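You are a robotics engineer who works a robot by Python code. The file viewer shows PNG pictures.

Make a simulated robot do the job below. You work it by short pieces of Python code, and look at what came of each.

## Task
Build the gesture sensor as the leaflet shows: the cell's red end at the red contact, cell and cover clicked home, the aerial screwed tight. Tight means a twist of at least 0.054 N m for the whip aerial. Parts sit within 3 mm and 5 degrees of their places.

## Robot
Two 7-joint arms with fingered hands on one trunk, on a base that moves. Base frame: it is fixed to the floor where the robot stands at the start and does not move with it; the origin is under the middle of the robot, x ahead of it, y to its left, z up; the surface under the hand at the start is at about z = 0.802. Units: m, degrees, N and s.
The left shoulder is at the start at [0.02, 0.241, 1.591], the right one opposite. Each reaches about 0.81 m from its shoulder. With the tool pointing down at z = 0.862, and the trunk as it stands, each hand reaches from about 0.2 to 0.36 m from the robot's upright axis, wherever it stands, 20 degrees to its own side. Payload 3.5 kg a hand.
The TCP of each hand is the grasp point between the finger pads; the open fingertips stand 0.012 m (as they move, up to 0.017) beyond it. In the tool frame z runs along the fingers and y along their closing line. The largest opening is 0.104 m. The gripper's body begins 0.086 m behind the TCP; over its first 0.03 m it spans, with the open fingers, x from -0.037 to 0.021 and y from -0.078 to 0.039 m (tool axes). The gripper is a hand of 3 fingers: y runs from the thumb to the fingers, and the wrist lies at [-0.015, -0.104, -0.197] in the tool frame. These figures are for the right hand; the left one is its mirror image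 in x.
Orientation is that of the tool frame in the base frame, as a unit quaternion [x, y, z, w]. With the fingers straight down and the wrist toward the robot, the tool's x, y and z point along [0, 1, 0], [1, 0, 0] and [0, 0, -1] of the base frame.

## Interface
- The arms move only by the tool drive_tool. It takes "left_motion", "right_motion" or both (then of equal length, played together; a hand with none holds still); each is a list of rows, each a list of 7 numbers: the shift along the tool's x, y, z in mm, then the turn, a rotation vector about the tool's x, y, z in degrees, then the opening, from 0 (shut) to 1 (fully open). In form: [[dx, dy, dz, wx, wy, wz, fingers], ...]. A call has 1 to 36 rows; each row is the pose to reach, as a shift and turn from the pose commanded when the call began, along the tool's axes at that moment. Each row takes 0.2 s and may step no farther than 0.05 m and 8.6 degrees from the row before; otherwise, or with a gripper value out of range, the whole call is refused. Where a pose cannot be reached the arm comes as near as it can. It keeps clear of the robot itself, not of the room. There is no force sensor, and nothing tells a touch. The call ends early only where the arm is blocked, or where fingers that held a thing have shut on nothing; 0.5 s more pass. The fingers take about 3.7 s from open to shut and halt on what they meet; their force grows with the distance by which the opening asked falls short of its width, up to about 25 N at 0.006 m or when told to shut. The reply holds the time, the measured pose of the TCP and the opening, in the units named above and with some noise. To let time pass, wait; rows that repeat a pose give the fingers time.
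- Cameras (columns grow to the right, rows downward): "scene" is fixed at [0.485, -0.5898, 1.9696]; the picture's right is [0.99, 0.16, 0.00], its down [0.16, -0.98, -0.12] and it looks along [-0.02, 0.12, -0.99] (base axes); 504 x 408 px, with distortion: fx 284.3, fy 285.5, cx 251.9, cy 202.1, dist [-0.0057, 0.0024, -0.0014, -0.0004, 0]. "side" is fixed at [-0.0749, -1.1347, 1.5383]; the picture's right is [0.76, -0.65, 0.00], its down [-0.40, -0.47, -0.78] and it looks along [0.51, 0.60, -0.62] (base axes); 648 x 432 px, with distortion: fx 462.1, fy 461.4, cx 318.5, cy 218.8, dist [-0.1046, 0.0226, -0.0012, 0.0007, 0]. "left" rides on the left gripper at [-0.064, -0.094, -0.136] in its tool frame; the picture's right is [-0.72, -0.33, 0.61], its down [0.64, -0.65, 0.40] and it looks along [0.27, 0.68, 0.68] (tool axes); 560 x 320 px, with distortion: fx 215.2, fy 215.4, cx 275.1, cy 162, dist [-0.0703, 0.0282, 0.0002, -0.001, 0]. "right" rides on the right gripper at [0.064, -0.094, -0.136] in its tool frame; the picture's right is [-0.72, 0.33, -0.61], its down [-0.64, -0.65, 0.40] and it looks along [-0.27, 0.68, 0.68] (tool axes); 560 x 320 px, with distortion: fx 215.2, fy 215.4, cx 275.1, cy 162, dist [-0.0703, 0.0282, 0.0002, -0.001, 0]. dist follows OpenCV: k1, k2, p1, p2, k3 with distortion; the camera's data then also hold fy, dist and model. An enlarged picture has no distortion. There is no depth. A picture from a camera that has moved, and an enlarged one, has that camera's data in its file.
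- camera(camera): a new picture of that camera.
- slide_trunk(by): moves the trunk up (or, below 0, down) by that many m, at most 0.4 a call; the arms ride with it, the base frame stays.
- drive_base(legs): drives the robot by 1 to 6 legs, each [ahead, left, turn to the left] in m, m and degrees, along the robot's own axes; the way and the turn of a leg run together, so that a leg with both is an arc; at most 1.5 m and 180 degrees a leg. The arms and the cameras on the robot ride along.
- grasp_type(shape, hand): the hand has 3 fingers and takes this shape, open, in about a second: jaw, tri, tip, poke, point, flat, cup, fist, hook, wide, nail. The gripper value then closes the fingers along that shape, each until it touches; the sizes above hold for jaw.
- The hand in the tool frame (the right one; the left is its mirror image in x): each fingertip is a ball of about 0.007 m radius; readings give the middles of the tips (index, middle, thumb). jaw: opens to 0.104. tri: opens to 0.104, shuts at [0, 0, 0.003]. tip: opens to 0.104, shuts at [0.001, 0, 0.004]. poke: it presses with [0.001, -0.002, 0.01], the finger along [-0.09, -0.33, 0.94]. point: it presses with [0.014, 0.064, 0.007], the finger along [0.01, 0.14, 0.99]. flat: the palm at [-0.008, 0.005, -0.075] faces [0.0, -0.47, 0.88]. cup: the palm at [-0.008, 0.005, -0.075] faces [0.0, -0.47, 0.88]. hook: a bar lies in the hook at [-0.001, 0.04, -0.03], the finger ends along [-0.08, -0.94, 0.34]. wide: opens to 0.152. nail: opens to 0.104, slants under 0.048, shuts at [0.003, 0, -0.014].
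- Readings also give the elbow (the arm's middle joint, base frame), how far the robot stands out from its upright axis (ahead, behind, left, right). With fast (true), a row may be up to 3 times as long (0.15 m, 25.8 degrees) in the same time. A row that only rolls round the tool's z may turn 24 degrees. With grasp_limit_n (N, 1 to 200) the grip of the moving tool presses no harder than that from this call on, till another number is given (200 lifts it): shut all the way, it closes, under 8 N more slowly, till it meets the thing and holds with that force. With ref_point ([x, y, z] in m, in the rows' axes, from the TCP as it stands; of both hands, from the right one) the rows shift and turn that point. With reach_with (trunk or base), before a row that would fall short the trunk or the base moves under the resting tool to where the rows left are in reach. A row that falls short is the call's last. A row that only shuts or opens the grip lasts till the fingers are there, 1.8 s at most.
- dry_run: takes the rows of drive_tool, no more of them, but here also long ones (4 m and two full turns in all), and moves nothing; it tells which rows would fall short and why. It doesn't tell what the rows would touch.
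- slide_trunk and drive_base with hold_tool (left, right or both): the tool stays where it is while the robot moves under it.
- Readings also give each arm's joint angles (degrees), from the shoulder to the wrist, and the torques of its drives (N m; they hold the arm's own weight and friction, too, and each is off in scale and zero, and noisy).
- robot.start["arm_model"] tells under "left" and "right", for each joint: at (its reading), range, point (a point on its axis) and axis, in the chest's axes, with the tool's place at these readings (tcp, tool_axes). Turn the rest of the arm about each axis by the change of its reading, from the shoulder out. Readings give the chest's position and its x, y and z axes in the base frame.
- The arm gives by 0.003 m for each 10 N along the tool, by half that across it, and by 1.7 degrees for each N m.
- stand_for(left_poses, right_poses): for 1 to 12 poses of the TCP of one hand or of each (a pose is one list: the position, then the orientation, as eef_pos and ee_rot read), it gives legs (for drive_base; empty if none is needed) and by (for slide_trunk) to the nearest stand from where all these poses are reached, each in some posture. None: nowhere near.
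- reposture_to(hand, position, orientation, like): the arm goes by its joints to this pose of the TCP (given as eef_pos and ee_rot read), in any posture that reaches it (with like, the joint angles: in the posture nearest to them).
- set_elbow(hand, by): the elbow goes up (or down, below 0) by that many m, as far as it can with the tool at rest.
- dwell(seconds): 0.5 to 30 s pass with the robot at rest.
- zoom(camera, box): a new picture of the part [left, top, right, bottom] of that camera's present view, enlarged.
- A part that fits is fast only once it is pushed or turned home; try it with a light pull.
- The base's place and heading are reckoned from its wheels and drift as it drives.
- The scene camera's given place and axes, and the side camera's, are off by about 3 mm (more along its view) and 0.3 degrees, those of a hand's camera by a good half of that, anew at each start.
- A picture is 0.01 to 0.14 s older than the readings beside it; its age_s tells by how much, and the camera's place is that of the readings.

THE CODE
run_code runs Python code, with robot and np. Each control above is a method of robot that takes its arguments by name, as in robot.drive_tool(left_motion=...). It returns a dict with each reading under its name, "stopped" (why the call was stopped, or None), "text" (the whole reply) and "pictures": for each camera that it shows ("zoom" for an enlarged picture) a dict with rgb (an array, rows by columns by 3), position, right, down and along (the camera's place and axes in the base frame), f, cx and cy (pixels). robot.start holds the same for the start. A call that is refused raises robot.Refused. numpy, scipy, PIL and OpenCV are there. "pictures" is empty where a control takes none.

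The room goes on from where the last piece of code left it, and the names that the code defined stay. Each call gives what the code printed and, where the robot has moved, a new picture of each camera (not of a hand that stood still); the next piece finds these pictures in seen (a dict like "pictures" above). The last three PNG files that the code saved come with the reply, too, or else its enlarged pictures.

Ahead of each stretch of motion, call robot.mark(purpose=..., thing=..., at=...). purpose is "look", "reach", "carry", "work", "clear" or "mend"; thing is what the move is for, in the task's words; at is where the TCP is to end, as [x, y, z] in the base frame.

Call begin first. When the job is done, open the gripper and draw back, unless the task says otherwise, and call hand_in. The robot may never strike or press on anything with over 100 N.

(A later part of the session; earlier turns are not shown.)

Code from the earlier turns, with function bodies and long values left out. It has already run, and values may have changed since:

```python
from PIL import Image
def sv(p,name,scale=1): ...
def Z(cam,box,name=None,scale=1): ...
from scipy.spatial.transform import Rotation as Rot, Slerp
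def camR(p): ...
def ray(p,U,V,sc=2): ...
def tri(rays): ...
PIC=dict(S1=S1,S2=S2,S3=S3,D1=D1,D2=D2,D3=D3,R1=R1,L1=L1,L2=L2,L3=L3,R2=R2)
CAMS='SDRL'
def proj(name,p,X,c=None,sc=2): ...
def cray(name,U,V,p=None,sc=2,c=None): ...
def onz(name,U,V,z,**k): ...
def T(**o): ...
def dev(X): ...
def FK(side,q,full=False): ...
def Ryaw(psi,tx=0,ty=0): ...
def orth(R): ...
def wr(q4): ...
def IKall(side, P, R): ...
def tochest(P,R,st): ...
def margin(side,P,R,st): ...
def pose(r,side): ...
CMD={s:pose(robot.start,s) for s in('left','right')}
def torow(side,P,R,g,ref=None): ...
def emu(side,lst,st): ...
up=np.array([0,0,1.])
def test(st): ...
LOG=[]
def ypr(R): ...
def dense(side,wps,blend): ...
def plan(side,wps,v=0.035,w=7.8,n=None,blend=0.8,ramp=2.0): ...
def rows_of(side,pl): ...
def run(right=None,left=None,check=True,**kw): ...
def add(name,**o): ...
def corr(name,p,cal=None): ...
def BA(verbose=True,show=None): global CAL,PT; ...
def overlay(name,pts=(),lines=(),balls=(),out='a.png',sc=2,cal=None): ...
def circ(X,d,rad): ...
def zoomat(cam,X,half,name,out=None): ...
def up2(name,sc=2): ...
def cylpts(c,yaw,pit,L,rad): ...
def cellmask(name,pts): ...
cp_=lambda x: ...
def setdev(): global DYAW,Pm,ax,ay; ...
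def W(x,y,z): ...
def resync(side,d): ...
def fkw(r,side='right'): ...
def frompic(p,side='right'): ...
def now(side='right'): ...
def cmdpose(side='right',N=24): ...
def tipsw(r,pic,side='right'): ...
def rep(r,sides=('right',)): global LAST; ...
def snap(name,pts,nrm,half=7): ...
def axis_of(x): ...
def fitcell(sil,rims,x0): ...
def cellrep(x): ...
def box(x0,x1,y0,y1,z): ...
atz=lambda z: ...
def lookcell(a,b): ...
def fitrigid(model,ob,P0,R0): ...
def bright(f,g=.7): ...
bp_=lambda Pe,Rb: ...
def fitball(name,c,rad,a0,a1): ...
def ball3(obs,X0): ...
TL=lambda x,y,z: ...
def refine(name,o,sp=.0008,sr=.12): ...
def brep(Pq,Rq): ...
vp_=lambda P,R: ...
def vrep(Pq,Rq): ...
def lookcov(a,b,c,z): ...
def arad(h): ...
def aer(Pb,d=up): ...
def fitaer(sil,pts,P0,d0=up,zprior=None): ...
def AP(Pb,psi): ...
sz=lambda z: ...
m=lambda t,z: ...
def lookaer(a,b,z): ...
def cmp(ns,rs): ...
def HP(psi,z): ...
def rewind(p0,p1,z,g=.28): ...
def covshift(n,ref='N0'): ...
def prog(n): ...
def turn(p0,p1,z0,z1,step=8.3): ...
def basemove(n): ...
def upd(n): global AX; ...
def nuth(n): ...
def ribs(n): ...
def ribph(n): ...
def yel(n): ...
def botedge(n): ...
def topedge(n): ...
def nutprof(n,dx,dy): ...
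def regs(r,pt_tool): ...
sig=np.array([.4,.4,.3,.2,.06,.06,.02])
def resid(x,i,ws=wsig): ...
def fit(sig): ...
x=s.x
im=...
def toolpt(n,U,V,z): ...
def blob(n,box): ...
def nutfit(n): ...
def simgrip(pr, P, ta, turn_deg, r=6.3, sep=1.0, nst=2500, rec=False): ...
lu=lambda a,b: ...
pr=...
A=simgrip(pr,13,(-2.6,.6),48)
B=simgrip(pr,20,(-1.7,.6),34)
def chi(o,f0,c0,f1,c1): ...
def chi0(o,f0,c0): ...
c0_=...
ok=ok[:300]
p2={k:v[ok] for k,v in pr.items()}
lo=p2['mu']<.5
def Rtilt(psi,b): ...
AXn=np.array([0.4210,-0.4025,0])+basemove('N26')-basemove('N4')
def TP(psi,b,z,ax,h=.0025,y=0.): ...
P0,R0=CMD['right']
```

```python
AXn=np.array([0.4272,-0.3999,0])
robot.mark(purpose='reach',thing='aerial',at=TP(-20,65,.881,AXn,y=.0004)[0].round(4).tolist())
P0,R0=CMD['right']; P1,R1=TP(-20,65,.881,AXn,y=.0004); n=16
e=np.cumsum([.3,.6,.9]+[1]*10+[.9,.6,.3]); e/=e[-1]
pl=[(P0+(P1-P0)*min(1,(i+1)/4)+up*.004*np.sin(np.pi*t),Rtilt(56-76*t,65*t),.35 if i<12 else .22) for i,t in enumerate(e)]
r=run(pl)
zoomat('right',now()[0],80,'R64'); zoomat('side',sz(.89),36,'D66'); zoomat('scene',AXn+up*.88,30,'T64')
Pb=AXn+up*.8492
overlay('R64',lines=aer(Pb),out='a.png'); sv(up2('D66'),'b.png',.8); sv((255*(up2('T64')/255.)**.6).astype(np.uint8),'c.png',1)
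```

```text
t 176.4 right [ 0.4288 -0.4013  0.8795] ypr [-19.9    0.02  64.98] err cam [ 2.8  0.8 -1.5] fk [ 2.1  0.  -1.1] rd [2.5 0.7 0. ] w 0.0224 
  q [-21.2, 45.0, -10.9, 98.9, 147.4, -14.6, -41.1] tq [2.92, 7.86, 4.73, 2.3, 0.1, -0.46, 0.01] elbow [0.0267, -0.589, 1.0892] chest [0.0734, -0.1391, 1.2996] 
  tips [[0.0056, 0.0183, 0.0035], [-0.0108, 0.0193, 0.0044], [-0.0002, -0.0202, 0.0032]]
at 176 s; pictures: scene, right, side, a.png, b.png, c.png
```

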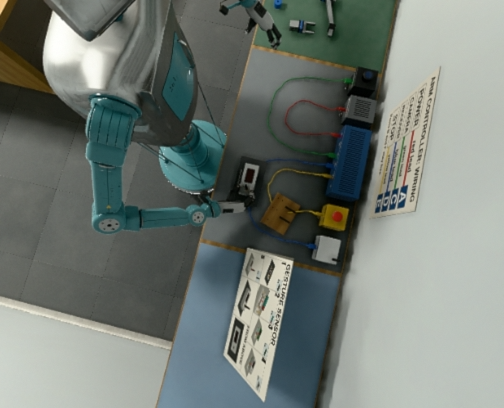

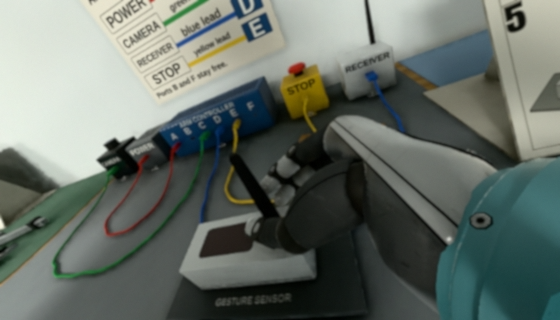

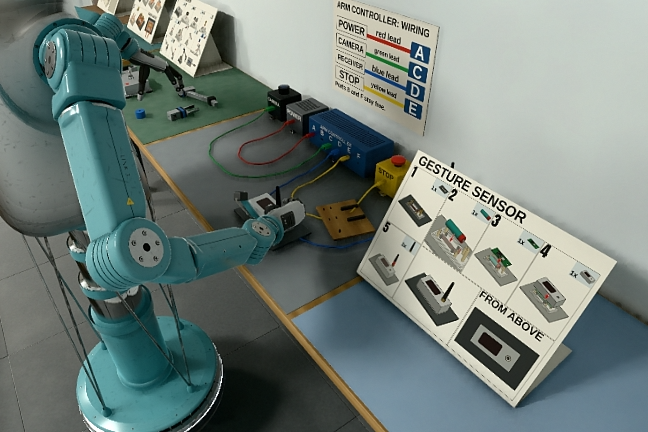

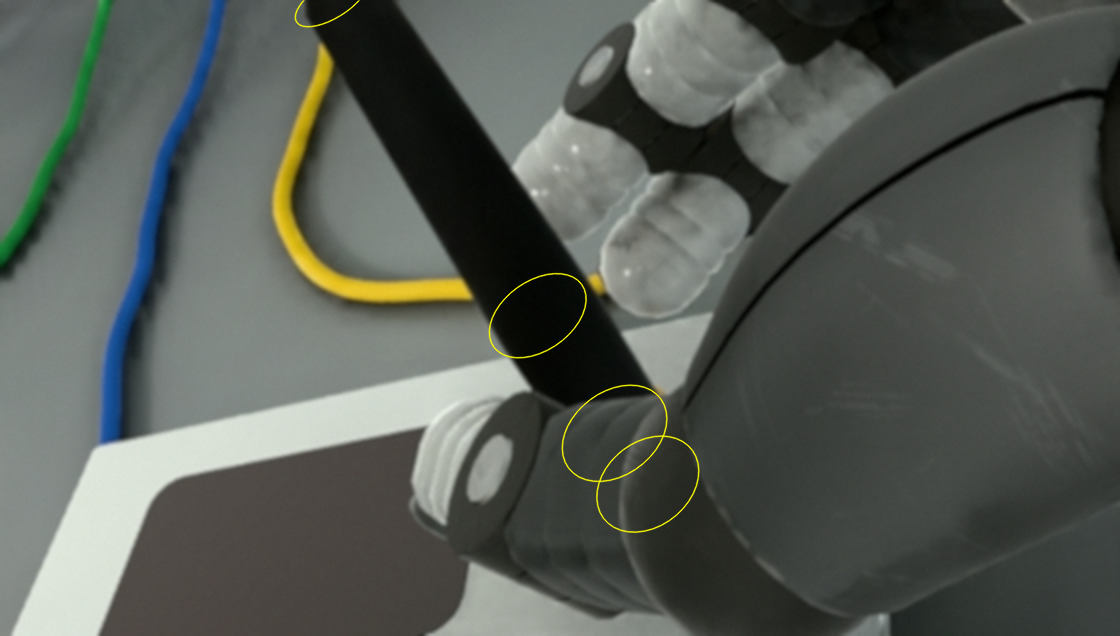

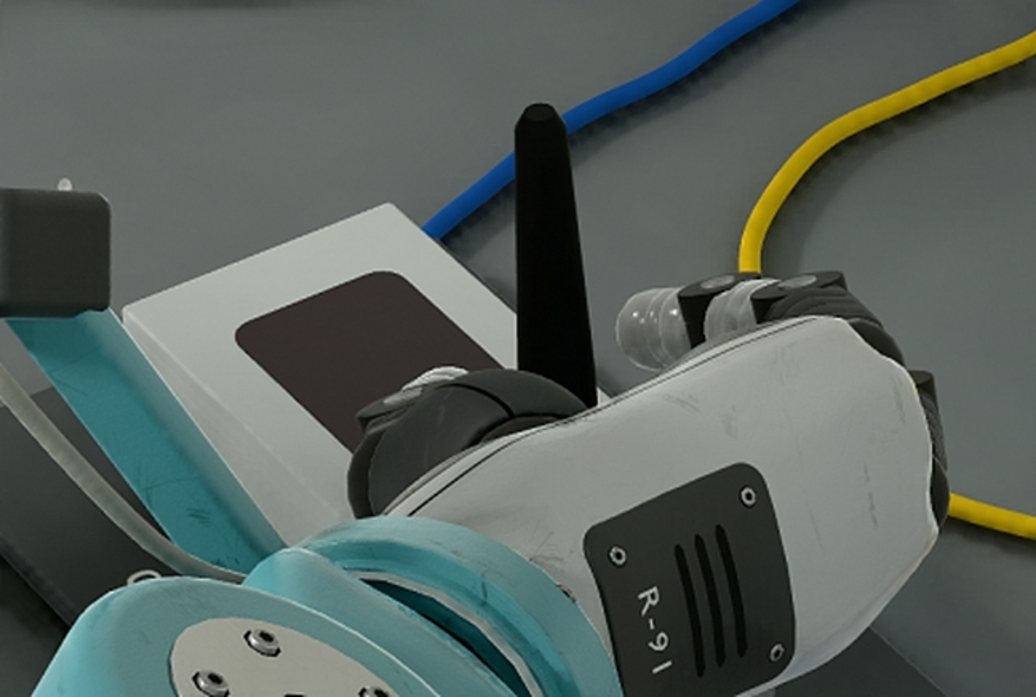

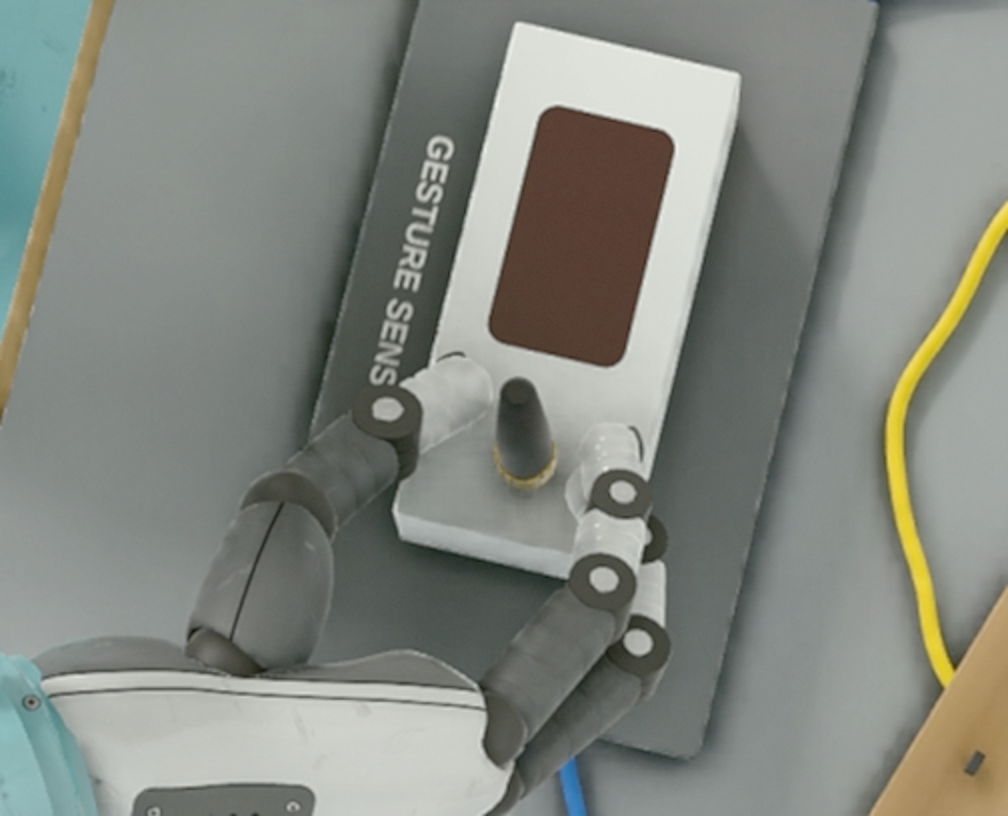

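```python
zoomat('scene',AXn+up*.88,14,'T65')
P,R=now(); tp=np.array([[.006,.0190,.0038],[-.011,.0192,.004],[0,-.0198,.003]])@R.T+P
overlay('T65',lines=aer(Pb)+[circ(t,up,.007) for t in tp],out='a.png')
from PIL import Image
im=np.array(Image.open('a.png')); sv((255*(im/255.)**.6).astype(np.uint8),'a.png',1.2)
sv((255*(up2('T65')/255.)**.8).astype(np.uint8),'b.png',1.2); print(PIC['T65']['f']*2/1.1/1000*1.2,'px/mm')
```

```text
Traceback (most recent call last):
  File "code98", line 3, in <module>
    overlay('T65',lines=aer(Pb)+[circ(t,up,.007) for t in tp],out='a.png')
    ~~~~~~~^^^^^^^^^^^^^^^^^^^^^^^^^^^^^^^^^^^^^^^^^^^^^^^^^^^^^^^^^^^^^^^
  File "code13", line 55, in overlay
    p=PIC[name]; im=np.array(Image.fromarray(p['rgb']).resize((p['rgb'].shape[1]*sc,p['rgb'].shape[0]*sc),Image.LANCZOS)); o,R=corr(name,p,cal)
                                                                                                                               ~~~~^^^^^^^^^^^^
  File "code13", line 12, in corr
    R=camR(p); o=np.array(p['position'],float); e=cal['c'][CAMS.index(name[0])]
                                                           ~~~~~~~~~~^^^^^^^^^
ValueError: substring not found
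at 176 s; pictures: 733_zoom.png
```

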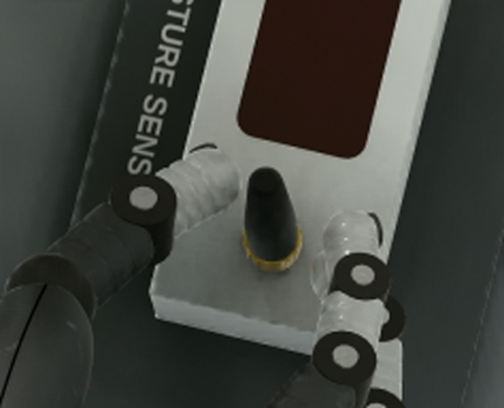

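```python
print(CAMS); PIC['S65']=PIC['T65']
overlay('S65',lines=aer(Pb)+[circ(t,up,.007) for t in tp],out='a.png')
sv((255*(up2('S65')/255.)**.8).astype(np.uint8),'b.png',1); print(PIC['T65']['f']*2/1.105/1000,'px/mm')
```

```text
SDRL
8.058823529411764 px/mm
at 176 s; pictures: a.png, b.png
```

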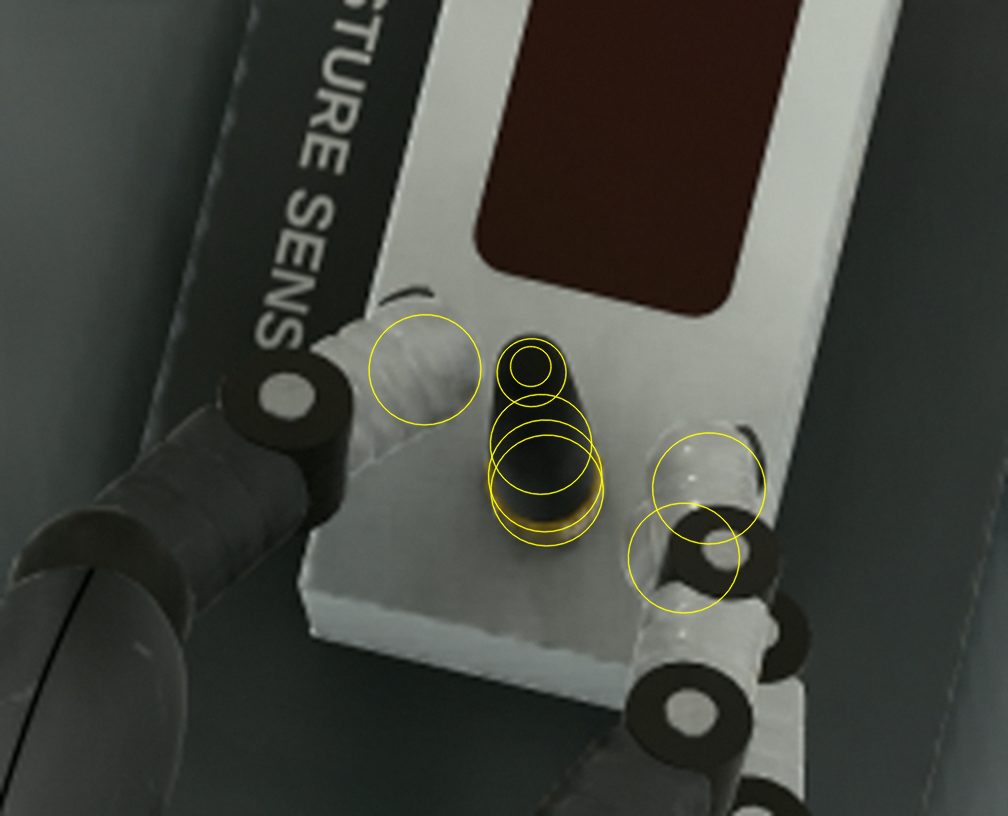

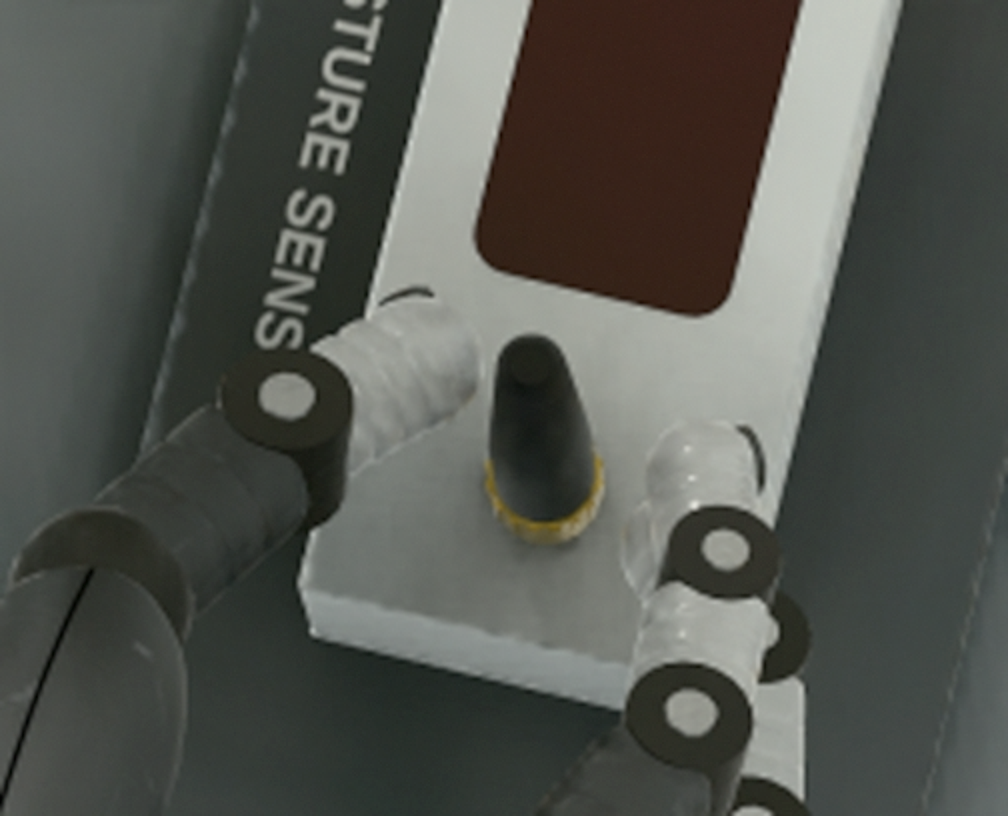

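```python
AXc=AXn+np.array([-.0025,-.0006,0]); SP=lambda psi,z=.882: TP(psi,65,z,AXc,h=.0033,y=-.0006)
r=run([(*SP(-20),.17),(*SP(-20),0)],grasp_limit_n=25)
def top(n): zoomat('scene',AXn+up*.88,14,n); return (255*(up2(n)[200:760,230:830]/255.)**.8).astype(np.uint8)
def force(r_):
    Y,JW=regs(r_,np.array([-.002,0,.003])); res=(np.array(r_['right_joint torques'])-x[28:35])/(1+x[35:42])-Y@x[:28]
    S=np.diag(np.array([10,10,10,.1,.1,.1])**2); return (S@JW.T@np.linalg.solve(np.diag(sig**2)+JW@S@JW.T,res)).round(2)
i0=(255*(up2('S65')[200:760,230:830]/255.)**.8).astype(np.uint8); i1=top('S66'); sv(np.hstack([i0,i1]),'a.png',1)
zoomat('right',now()[0],80,'R65','b.png'); print(force(LOG[-2]),force(LOG[-1]))
```

```text
t 178.7 right [ 0.4256 -0.4021  0.8827] ypr [-19.67   0.    65.05] err cam [1.4 1.7 0.7] fk [1.1 1.3 0.3] rd [1.6 1.1 2. ] w 0.0067 
  q [-21.9, 45.4, -10.4, 99.3, 147.5, -14.9, -41.0] tq [1.77, 8.22, 6.53, 0.64, 0.03, 0.47, -0.06] elbow [0.0271, -0.5894, 1.0906] chest [0.0731, -0.1378, 1.3002] 
  tips [[0.0075, 0.009, 0.0038], [-0.0104, 0.0114, 0.003], [-0.0011, -0.0099, 0.0022]]
[ 1.07  0.29  0.29 -0.02  0.13  0.09] [-2.15  0.81 -4.28 -0.04  0.16  0.06]
at 179 s; pictures: scene, right, side, a.png, b.png
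```

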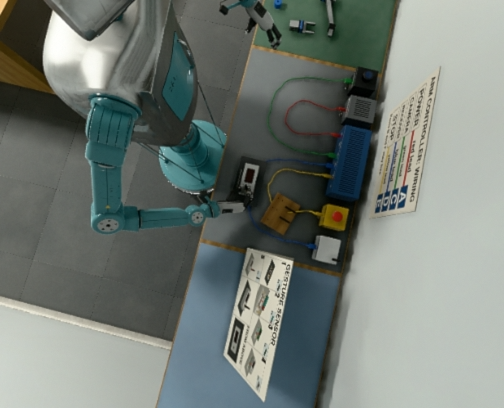

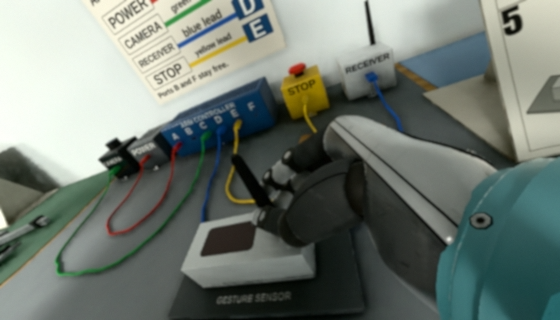

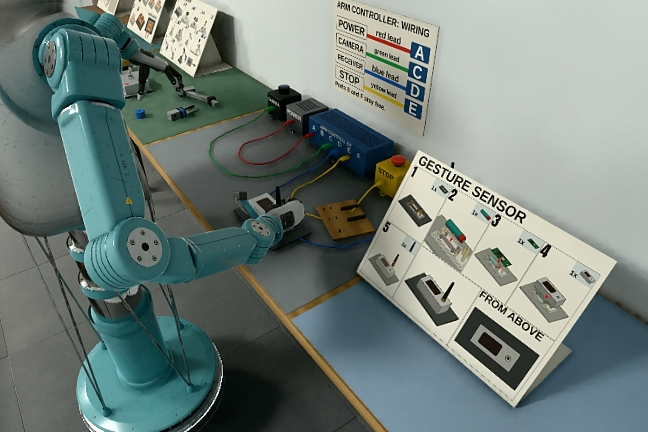

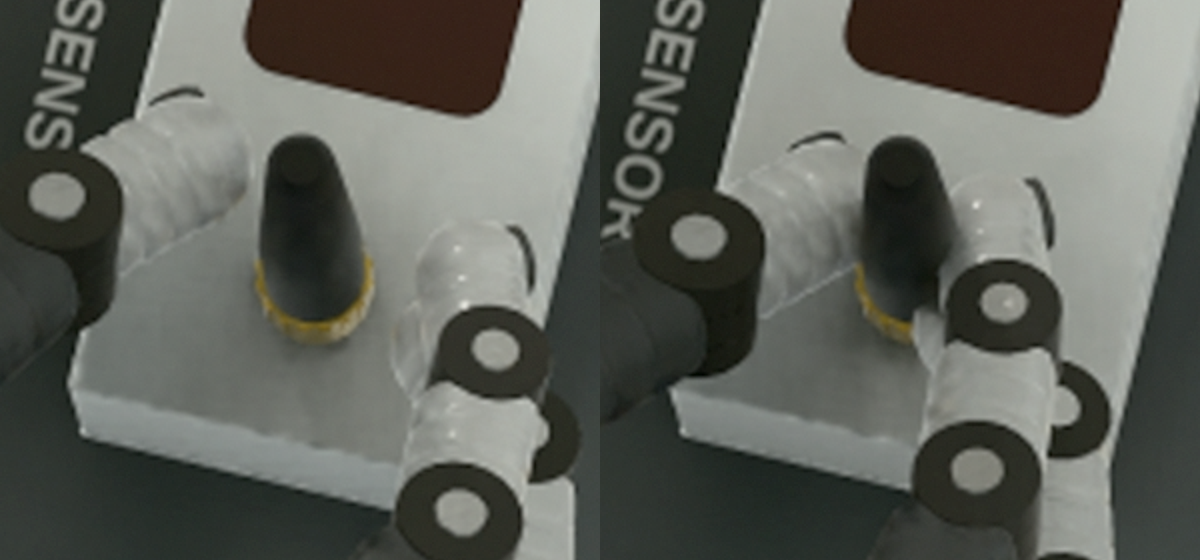

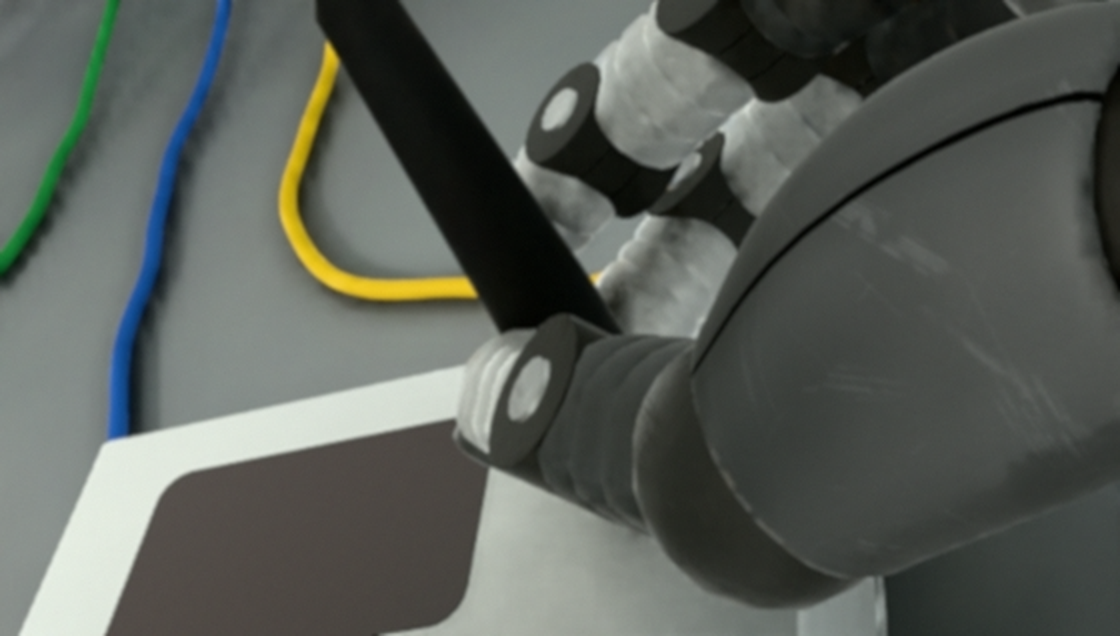

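```python
robot.mark(purpose='work',thing='aerial',at=SP(-40)[0].round(4).tolist())
r=run([(*SP(p),0) for p in(-24,-28,-32,-36,-40)])
i2=top('S67'); sv(np.hstack([i1,i2]),'a.png',1.2)
zoomat('right',now()[0],80,'R66'); sv(np.hstack([up2(n)[:,330:850] for n in('R65','R66')]),'b.png',1.2); print(force(LOG[-2]),force(LOG[-1]))
```

```text
t 180.3 right [ 0.4237 -0.3995  0.883 ] ypr [-39.26  -0.47  65.04] err cam [0.6 3.9 1. ] fk [2.9 2.6 1.8] rd [2.  3.3 1.2] w 0.0066 
  q [-29.6, 29.8, -4.2, 109.1, 138.6, 3.4, -40.3] tq [-1.84, 5.63, 4.33, 0.99, -0.16, 0.71, -0.07] elbow [-0.0285, -0.5315, 1.0645] chest [0.0739, -0.1373, 1.3001] 
  tips [[0.005, 0.0101, 0.0033], [-0.011, 0.0121, 0.0045], [-0.0011, -0.0099, 0.0022]]
[-2.15  0.81 -4.28 -0.04  0.16  0.06] [-4.13  0.98 -2.1   0.02  0.12  0.19]
at 180 s; pictures: scene, right, side, a.png, b.png
```

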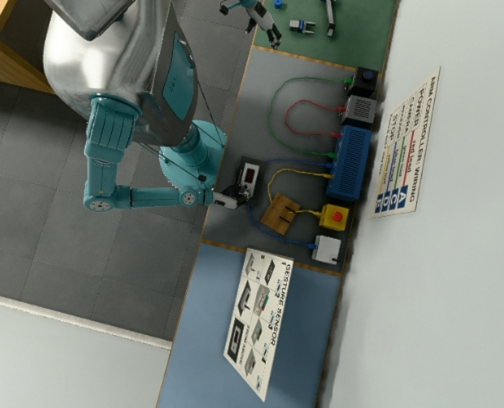

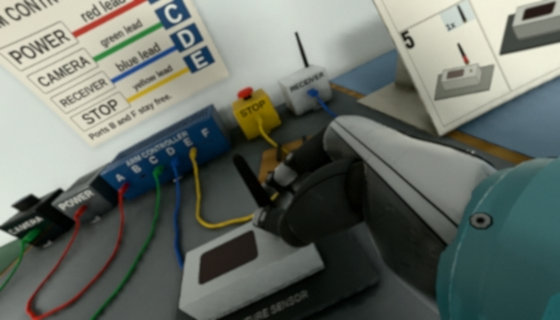

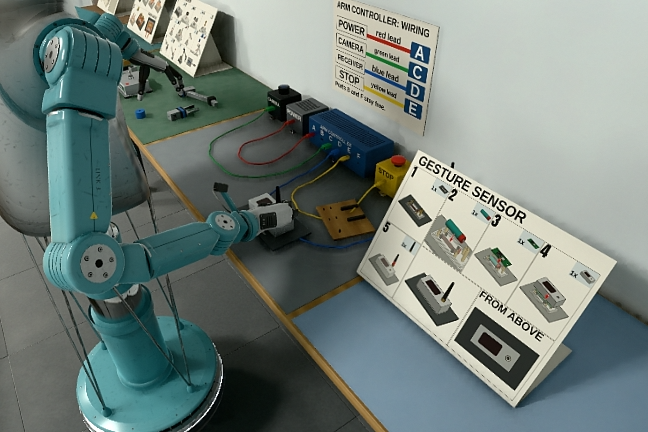

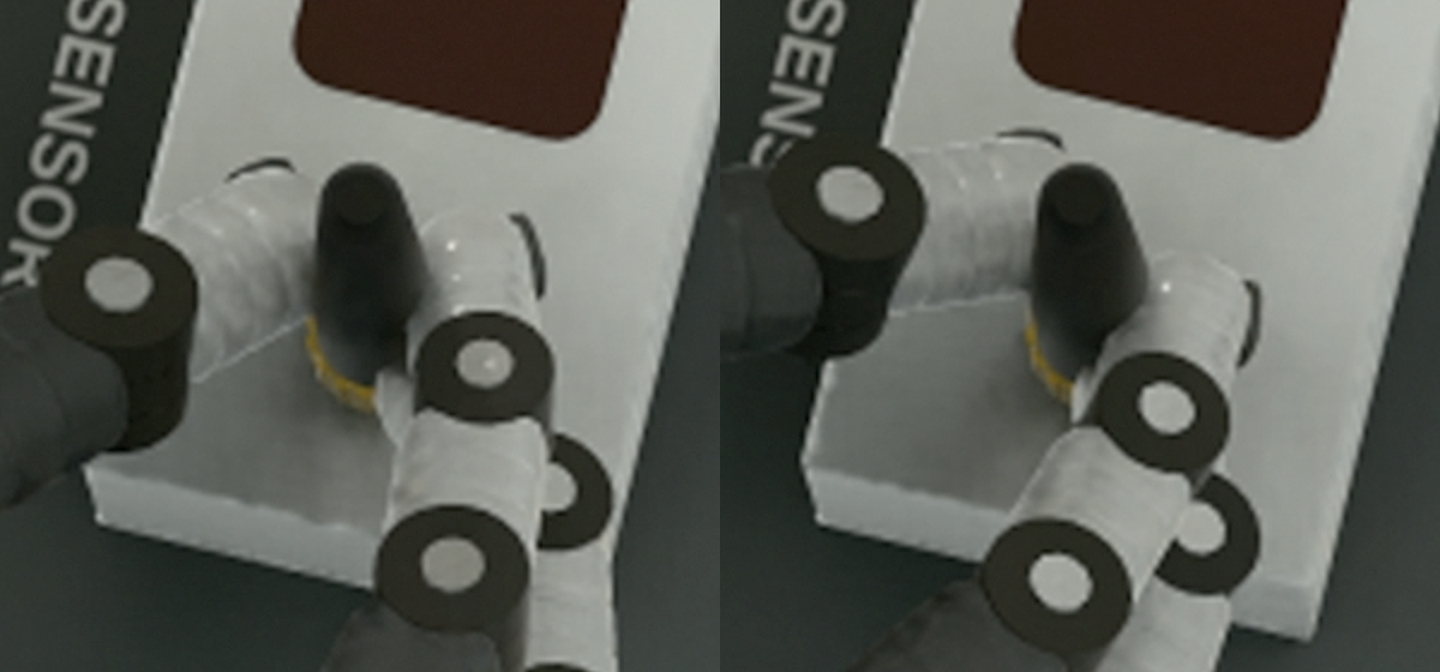

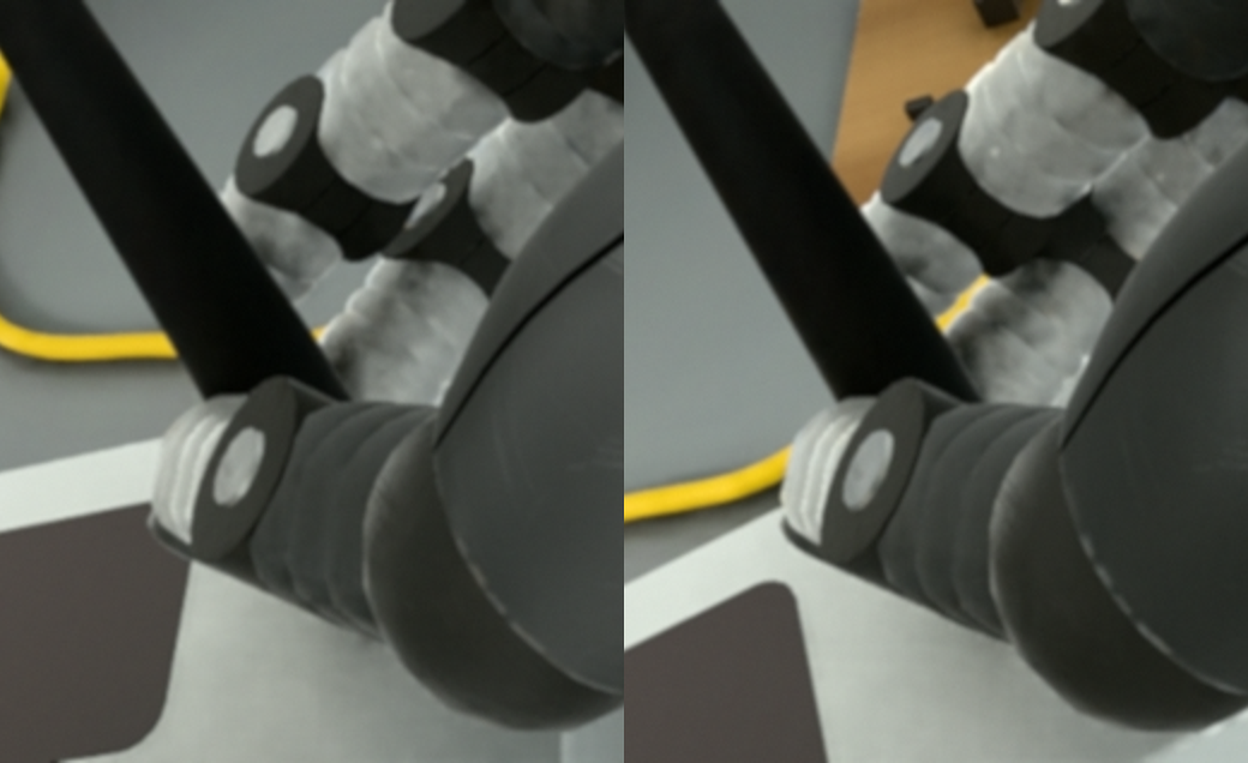

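```python
zoomat('side',sz(.89),36,'D67'); zoomat('side',sz(.86),14,'N28')
gm=lambda a,g=.45:(255*(a/255.)**g).astype(np.uint8)
sv(np.hstack([gm(up2(n)[110:330,610:750]) for n in('D66','D67')]),'a.png',4)
sv(up2('D67'),'b.png',.8)
zoomat('right',AXn+up*.925,40,'R67'); sv(gm(up2('R67')),'c.png',1)
```

```text
at 180 s; pictures: a.png, b.png, c.png
```

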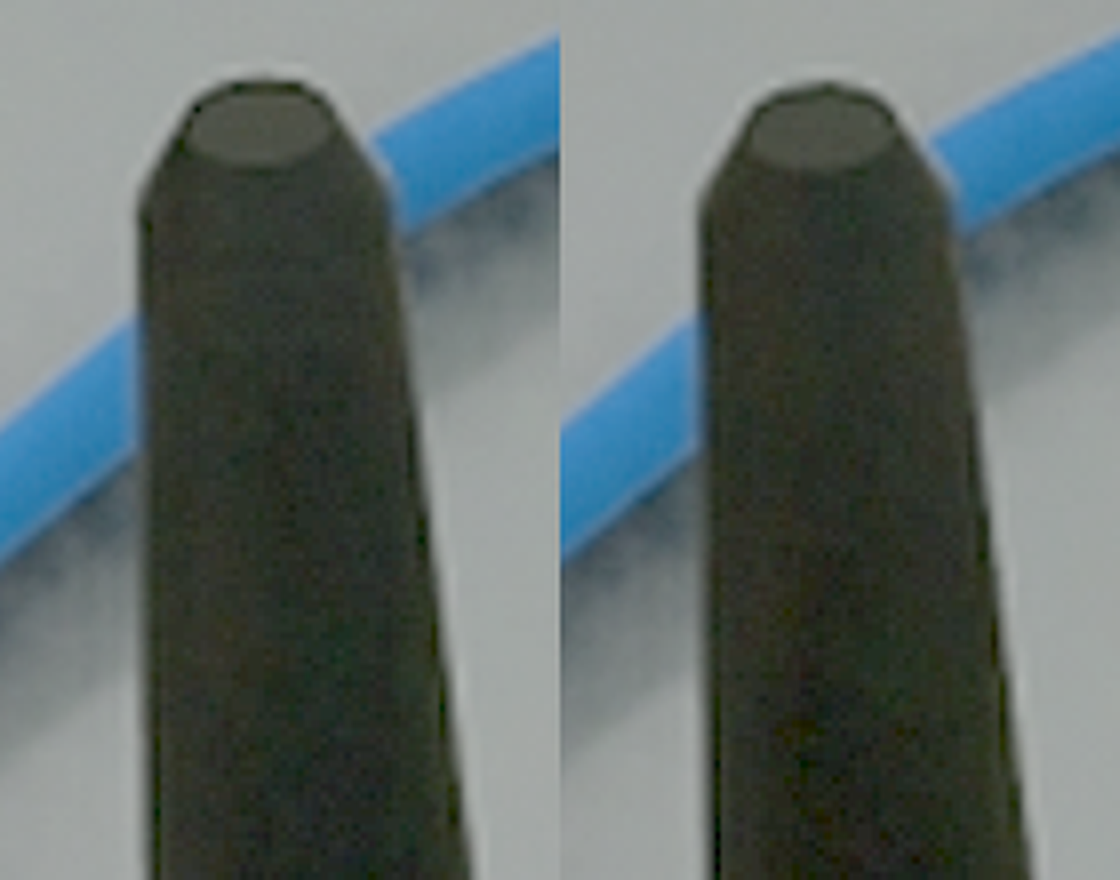

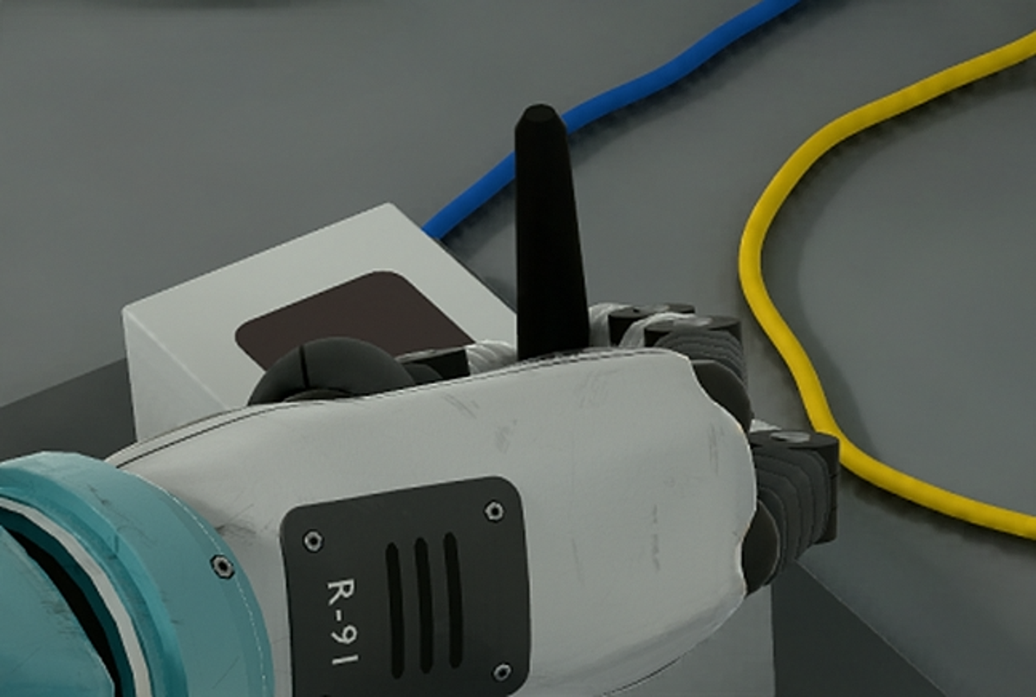

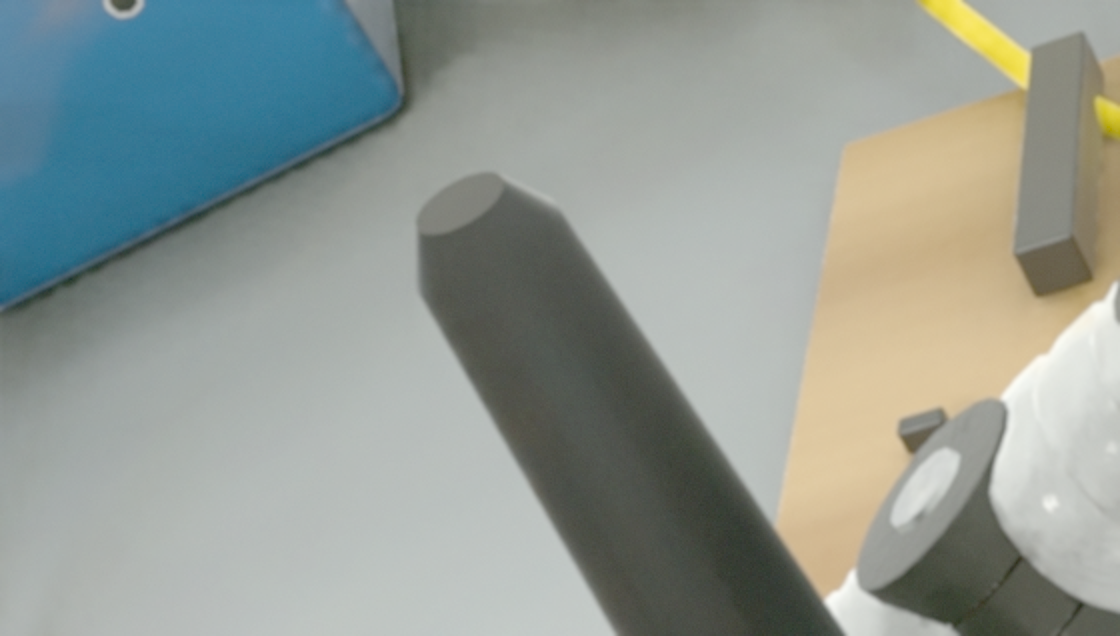

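```python
from scipy.ndimage import map_coordinates
def avgtop(k=5):
    o=[]
    for _ in range(k): zoomat('scene',AXn+up*.88,14,'S70'); o.append(up2('S70').astype(float))
    return np.mean(o,0)
def polar(im,c=(545,476)):
    a=np.radians(np.arange(-10,200,1.)); rr=np.arange(35,80,.5)
    return np.stack([map_coordinates(im[...,k].astype(float),[c[1]+np.outer(rr,np.sin(a)),c[0]+np.outer(rr,np.cos(a))],order=1) for k in range(3)],2)
A40=avgtop()
r=run([(*SP(p),0) for p in(-43.5,-47,-50.5,-54)])
A54=avgtop(); i3=top('S68'); sv(np.hstack([i2,i3]),'a.png',1.2)
zoomat('right',now()[0],80,'R68'); sv(np.hstack([up2(n)[:,330:850] for n in('R66','R68')]),'b.png',1.2); print(force(LOG[-2]),force(LOG[-1]))
sv(np.vstack([polar(i) for i in(up2('S65'),up2('S66'),A40,A54)]).__mul__(1.4).clip(0,255).astype(np.uint8),'c.png',4)
```

```text
t 181.6 right [ 0.424  -0.3986  0.8818] ypr [-53.24  -0.09  65.07] err cam [ 1.6  4.3 -0.2] fk [2.5 2.9 1.7] rd [2. 2. 2.] w 0.0066 
  q [-31.4, 15.8, -2.2, 112.8, 132.2, 12.7, -42.6] tq [-2.88, 3.93, 5.1, 1.18, -0.2, 1.43, -0.01] elbow [-0.0534, -0.4602, 1.0443] chest [0.0738, -0.1374, 1.3001] 
  tips [[0.0049, 0.0107, 0.0051], [-0.0105, 0.0118, 0.0039], [-0.0017, -0.0092, 0.0018]]
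[-4.13  0.98 -2.1   0.02  0.12  0.19] [-4.89  4.21 -2.73  0.06  0.12  0.27]
at 182 s; pictures: scene, right, side, a.png, b.png, c.png
```

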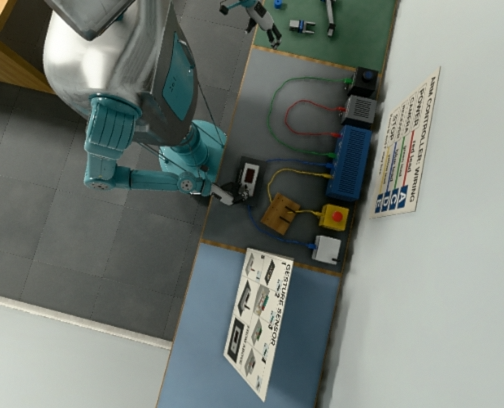

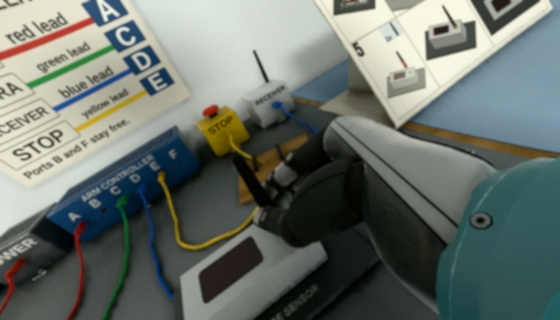

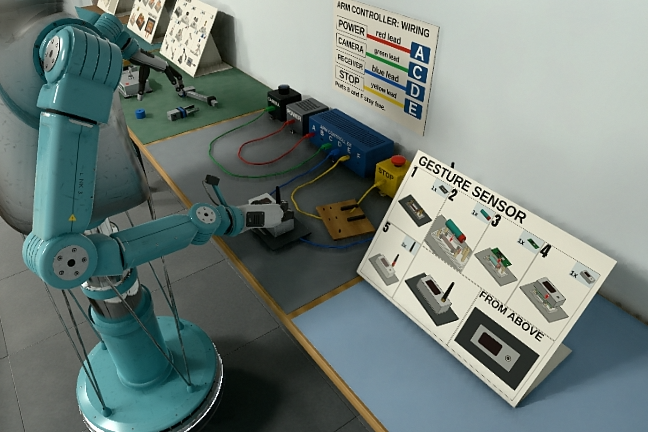

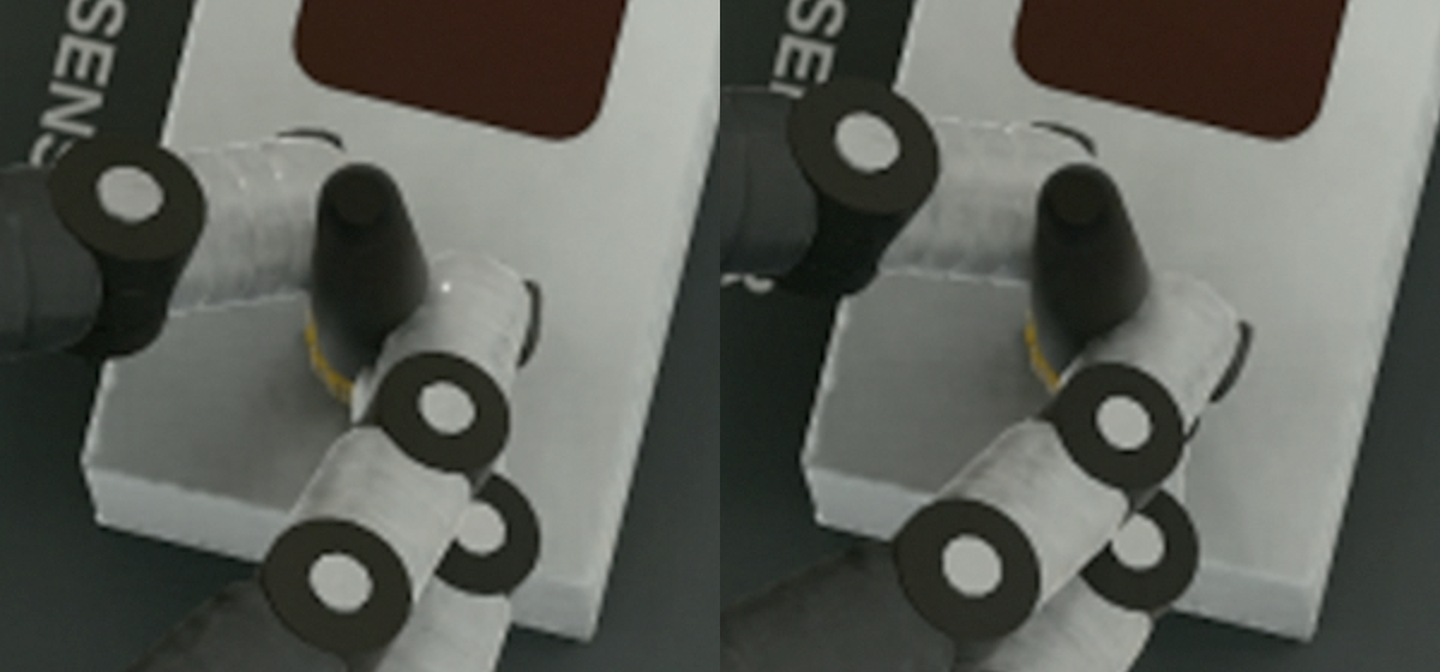

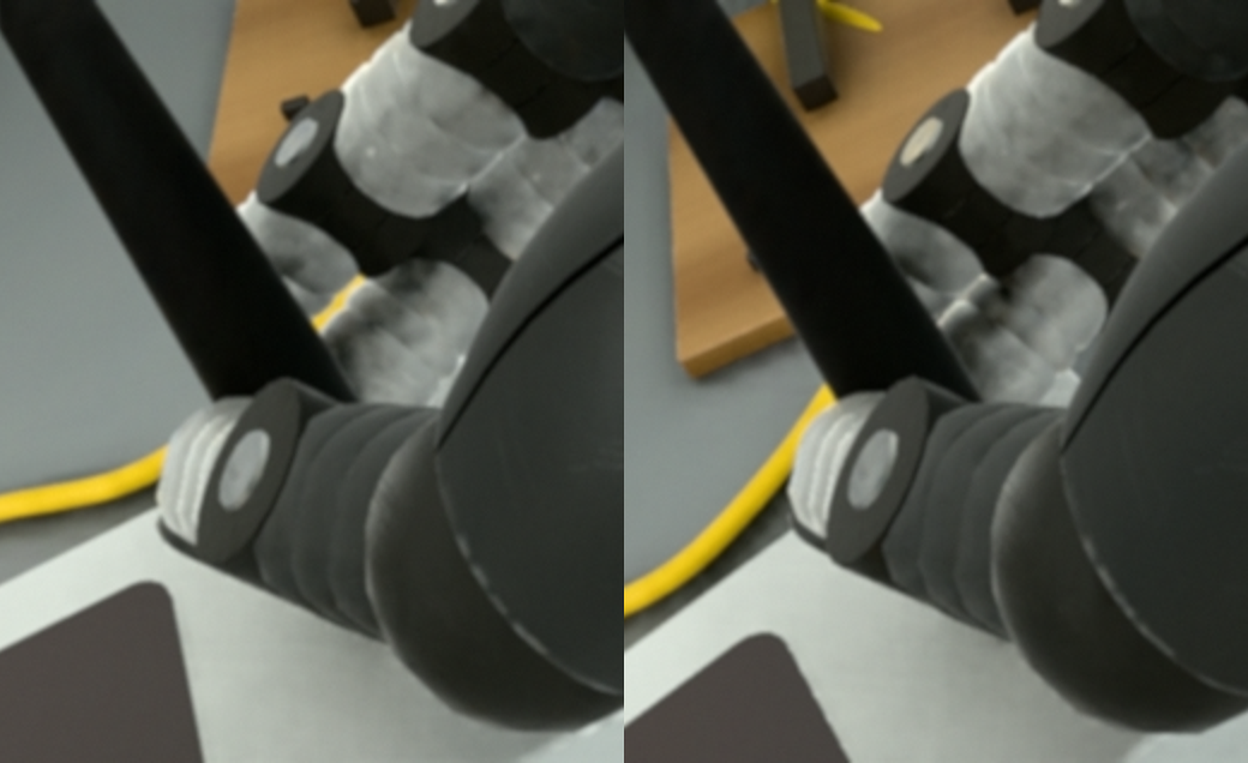

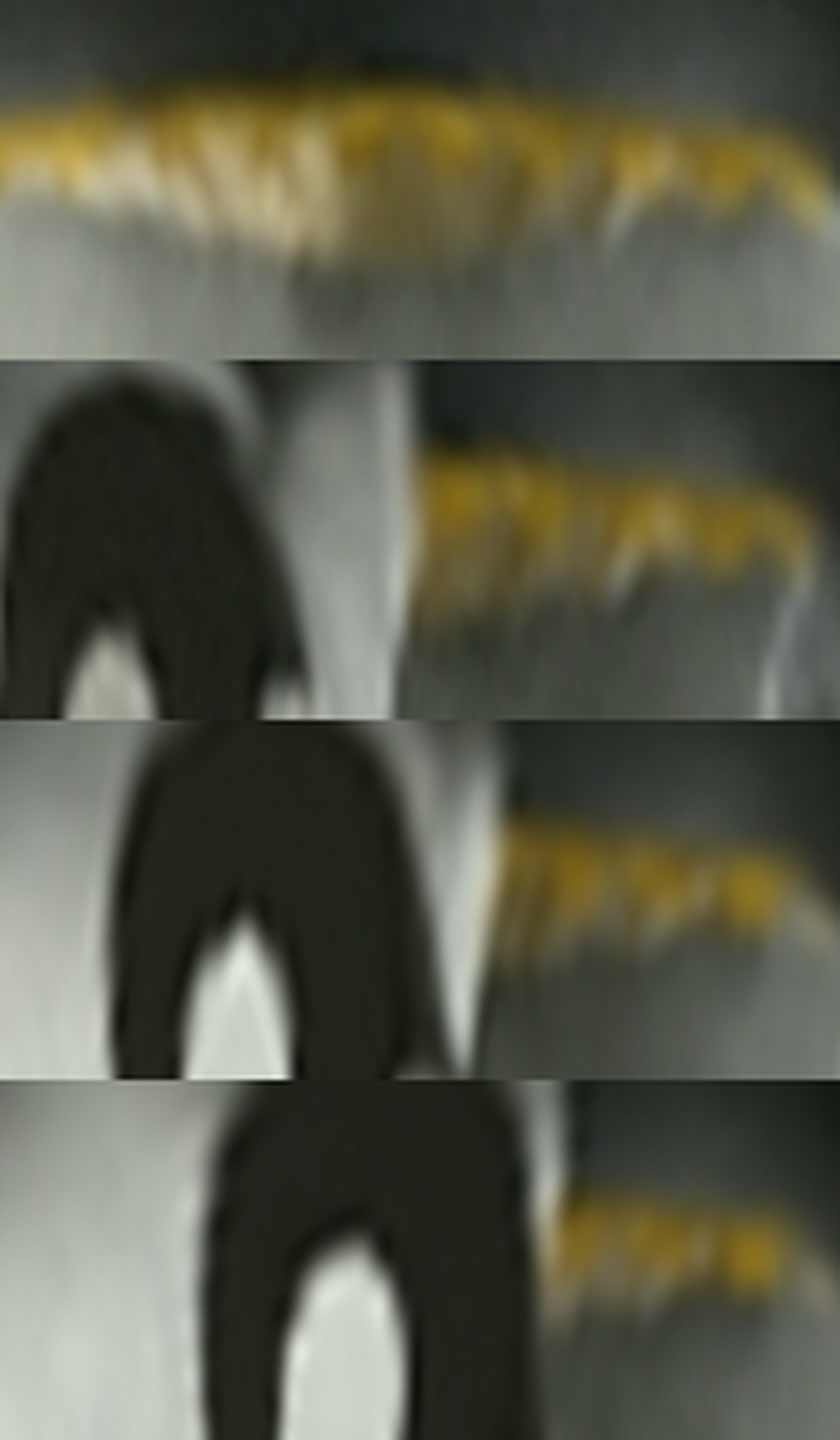

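```python
robot.mark(purpose='work',thing='aerial',at=SP(-54,.876)[0].round(4).tolist())
zoomat('side',sz(.89),36,'D68'); Pa=now()[0]; fa=force(LOG[-1])
r=run([(*SP(-54,z),0) for z in(.880,.878,.876)])
fb=force(LOG[-1]); R=now()[1]; print('force base',(R@fa[:3]).round(1),(R@fb[:3]).round(1),'free',(Rtilt(-20,65)@force(LOG[63])[:3]).round(1),'moved',((now()[0]-Pa)*1000).round(1))
zoomat('side',sz(.89),36,'D69'); zoomat('right',now()[0],80,'R69')
sv(np.hstack([up2(n)[:,330:850] for n in('R68','R69')]),'b.png',1.2); sv(np.hstack([up2(n)[100:750,450:950] for n in('D68','D69')]),'a.png',1.3)
A55=avgtop(); sv(np.vstack([polar(i) for i in(up2('S66'),A54,A55)]).__mul__(1.4).clip(0,255).astype(np.uint8),'c.png',3)
```

```text
t 182.6 right [ 0.4245 -0.3997  0.8822] ypr [-53.02  -0.6   65.42] err cam [2.1 3.2 6.2] fk [1.9 2.1 7.1] rd [0.9 2.3 7.4] w 0.0067 
  q [-31.3, 14.7, -1.4, 112.0, 131.1, 11.1, -42.4] tq [-7.0, 2.37, 2.51, -1.47, -0.21, 1.91, -0.2] elbow [-0.0524, -0.4552, 1.0434] chest [0.073, -0.1376, 1.3011] 
  tips [[0.0049, 0.0107, 0.0051], [-0.0105, 0.0118, 0.0039], [-0.0004, -0.0096, 0.002]]
force base [-1.1 -6.1 -3.3] [ -4.6  -3.9 -10.4] free [0.5 0.6 0.8] moved [ 0.5 -1.1  0.4]
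at 183 s; pictures: scene, side, b.png, a.png, c.png
```

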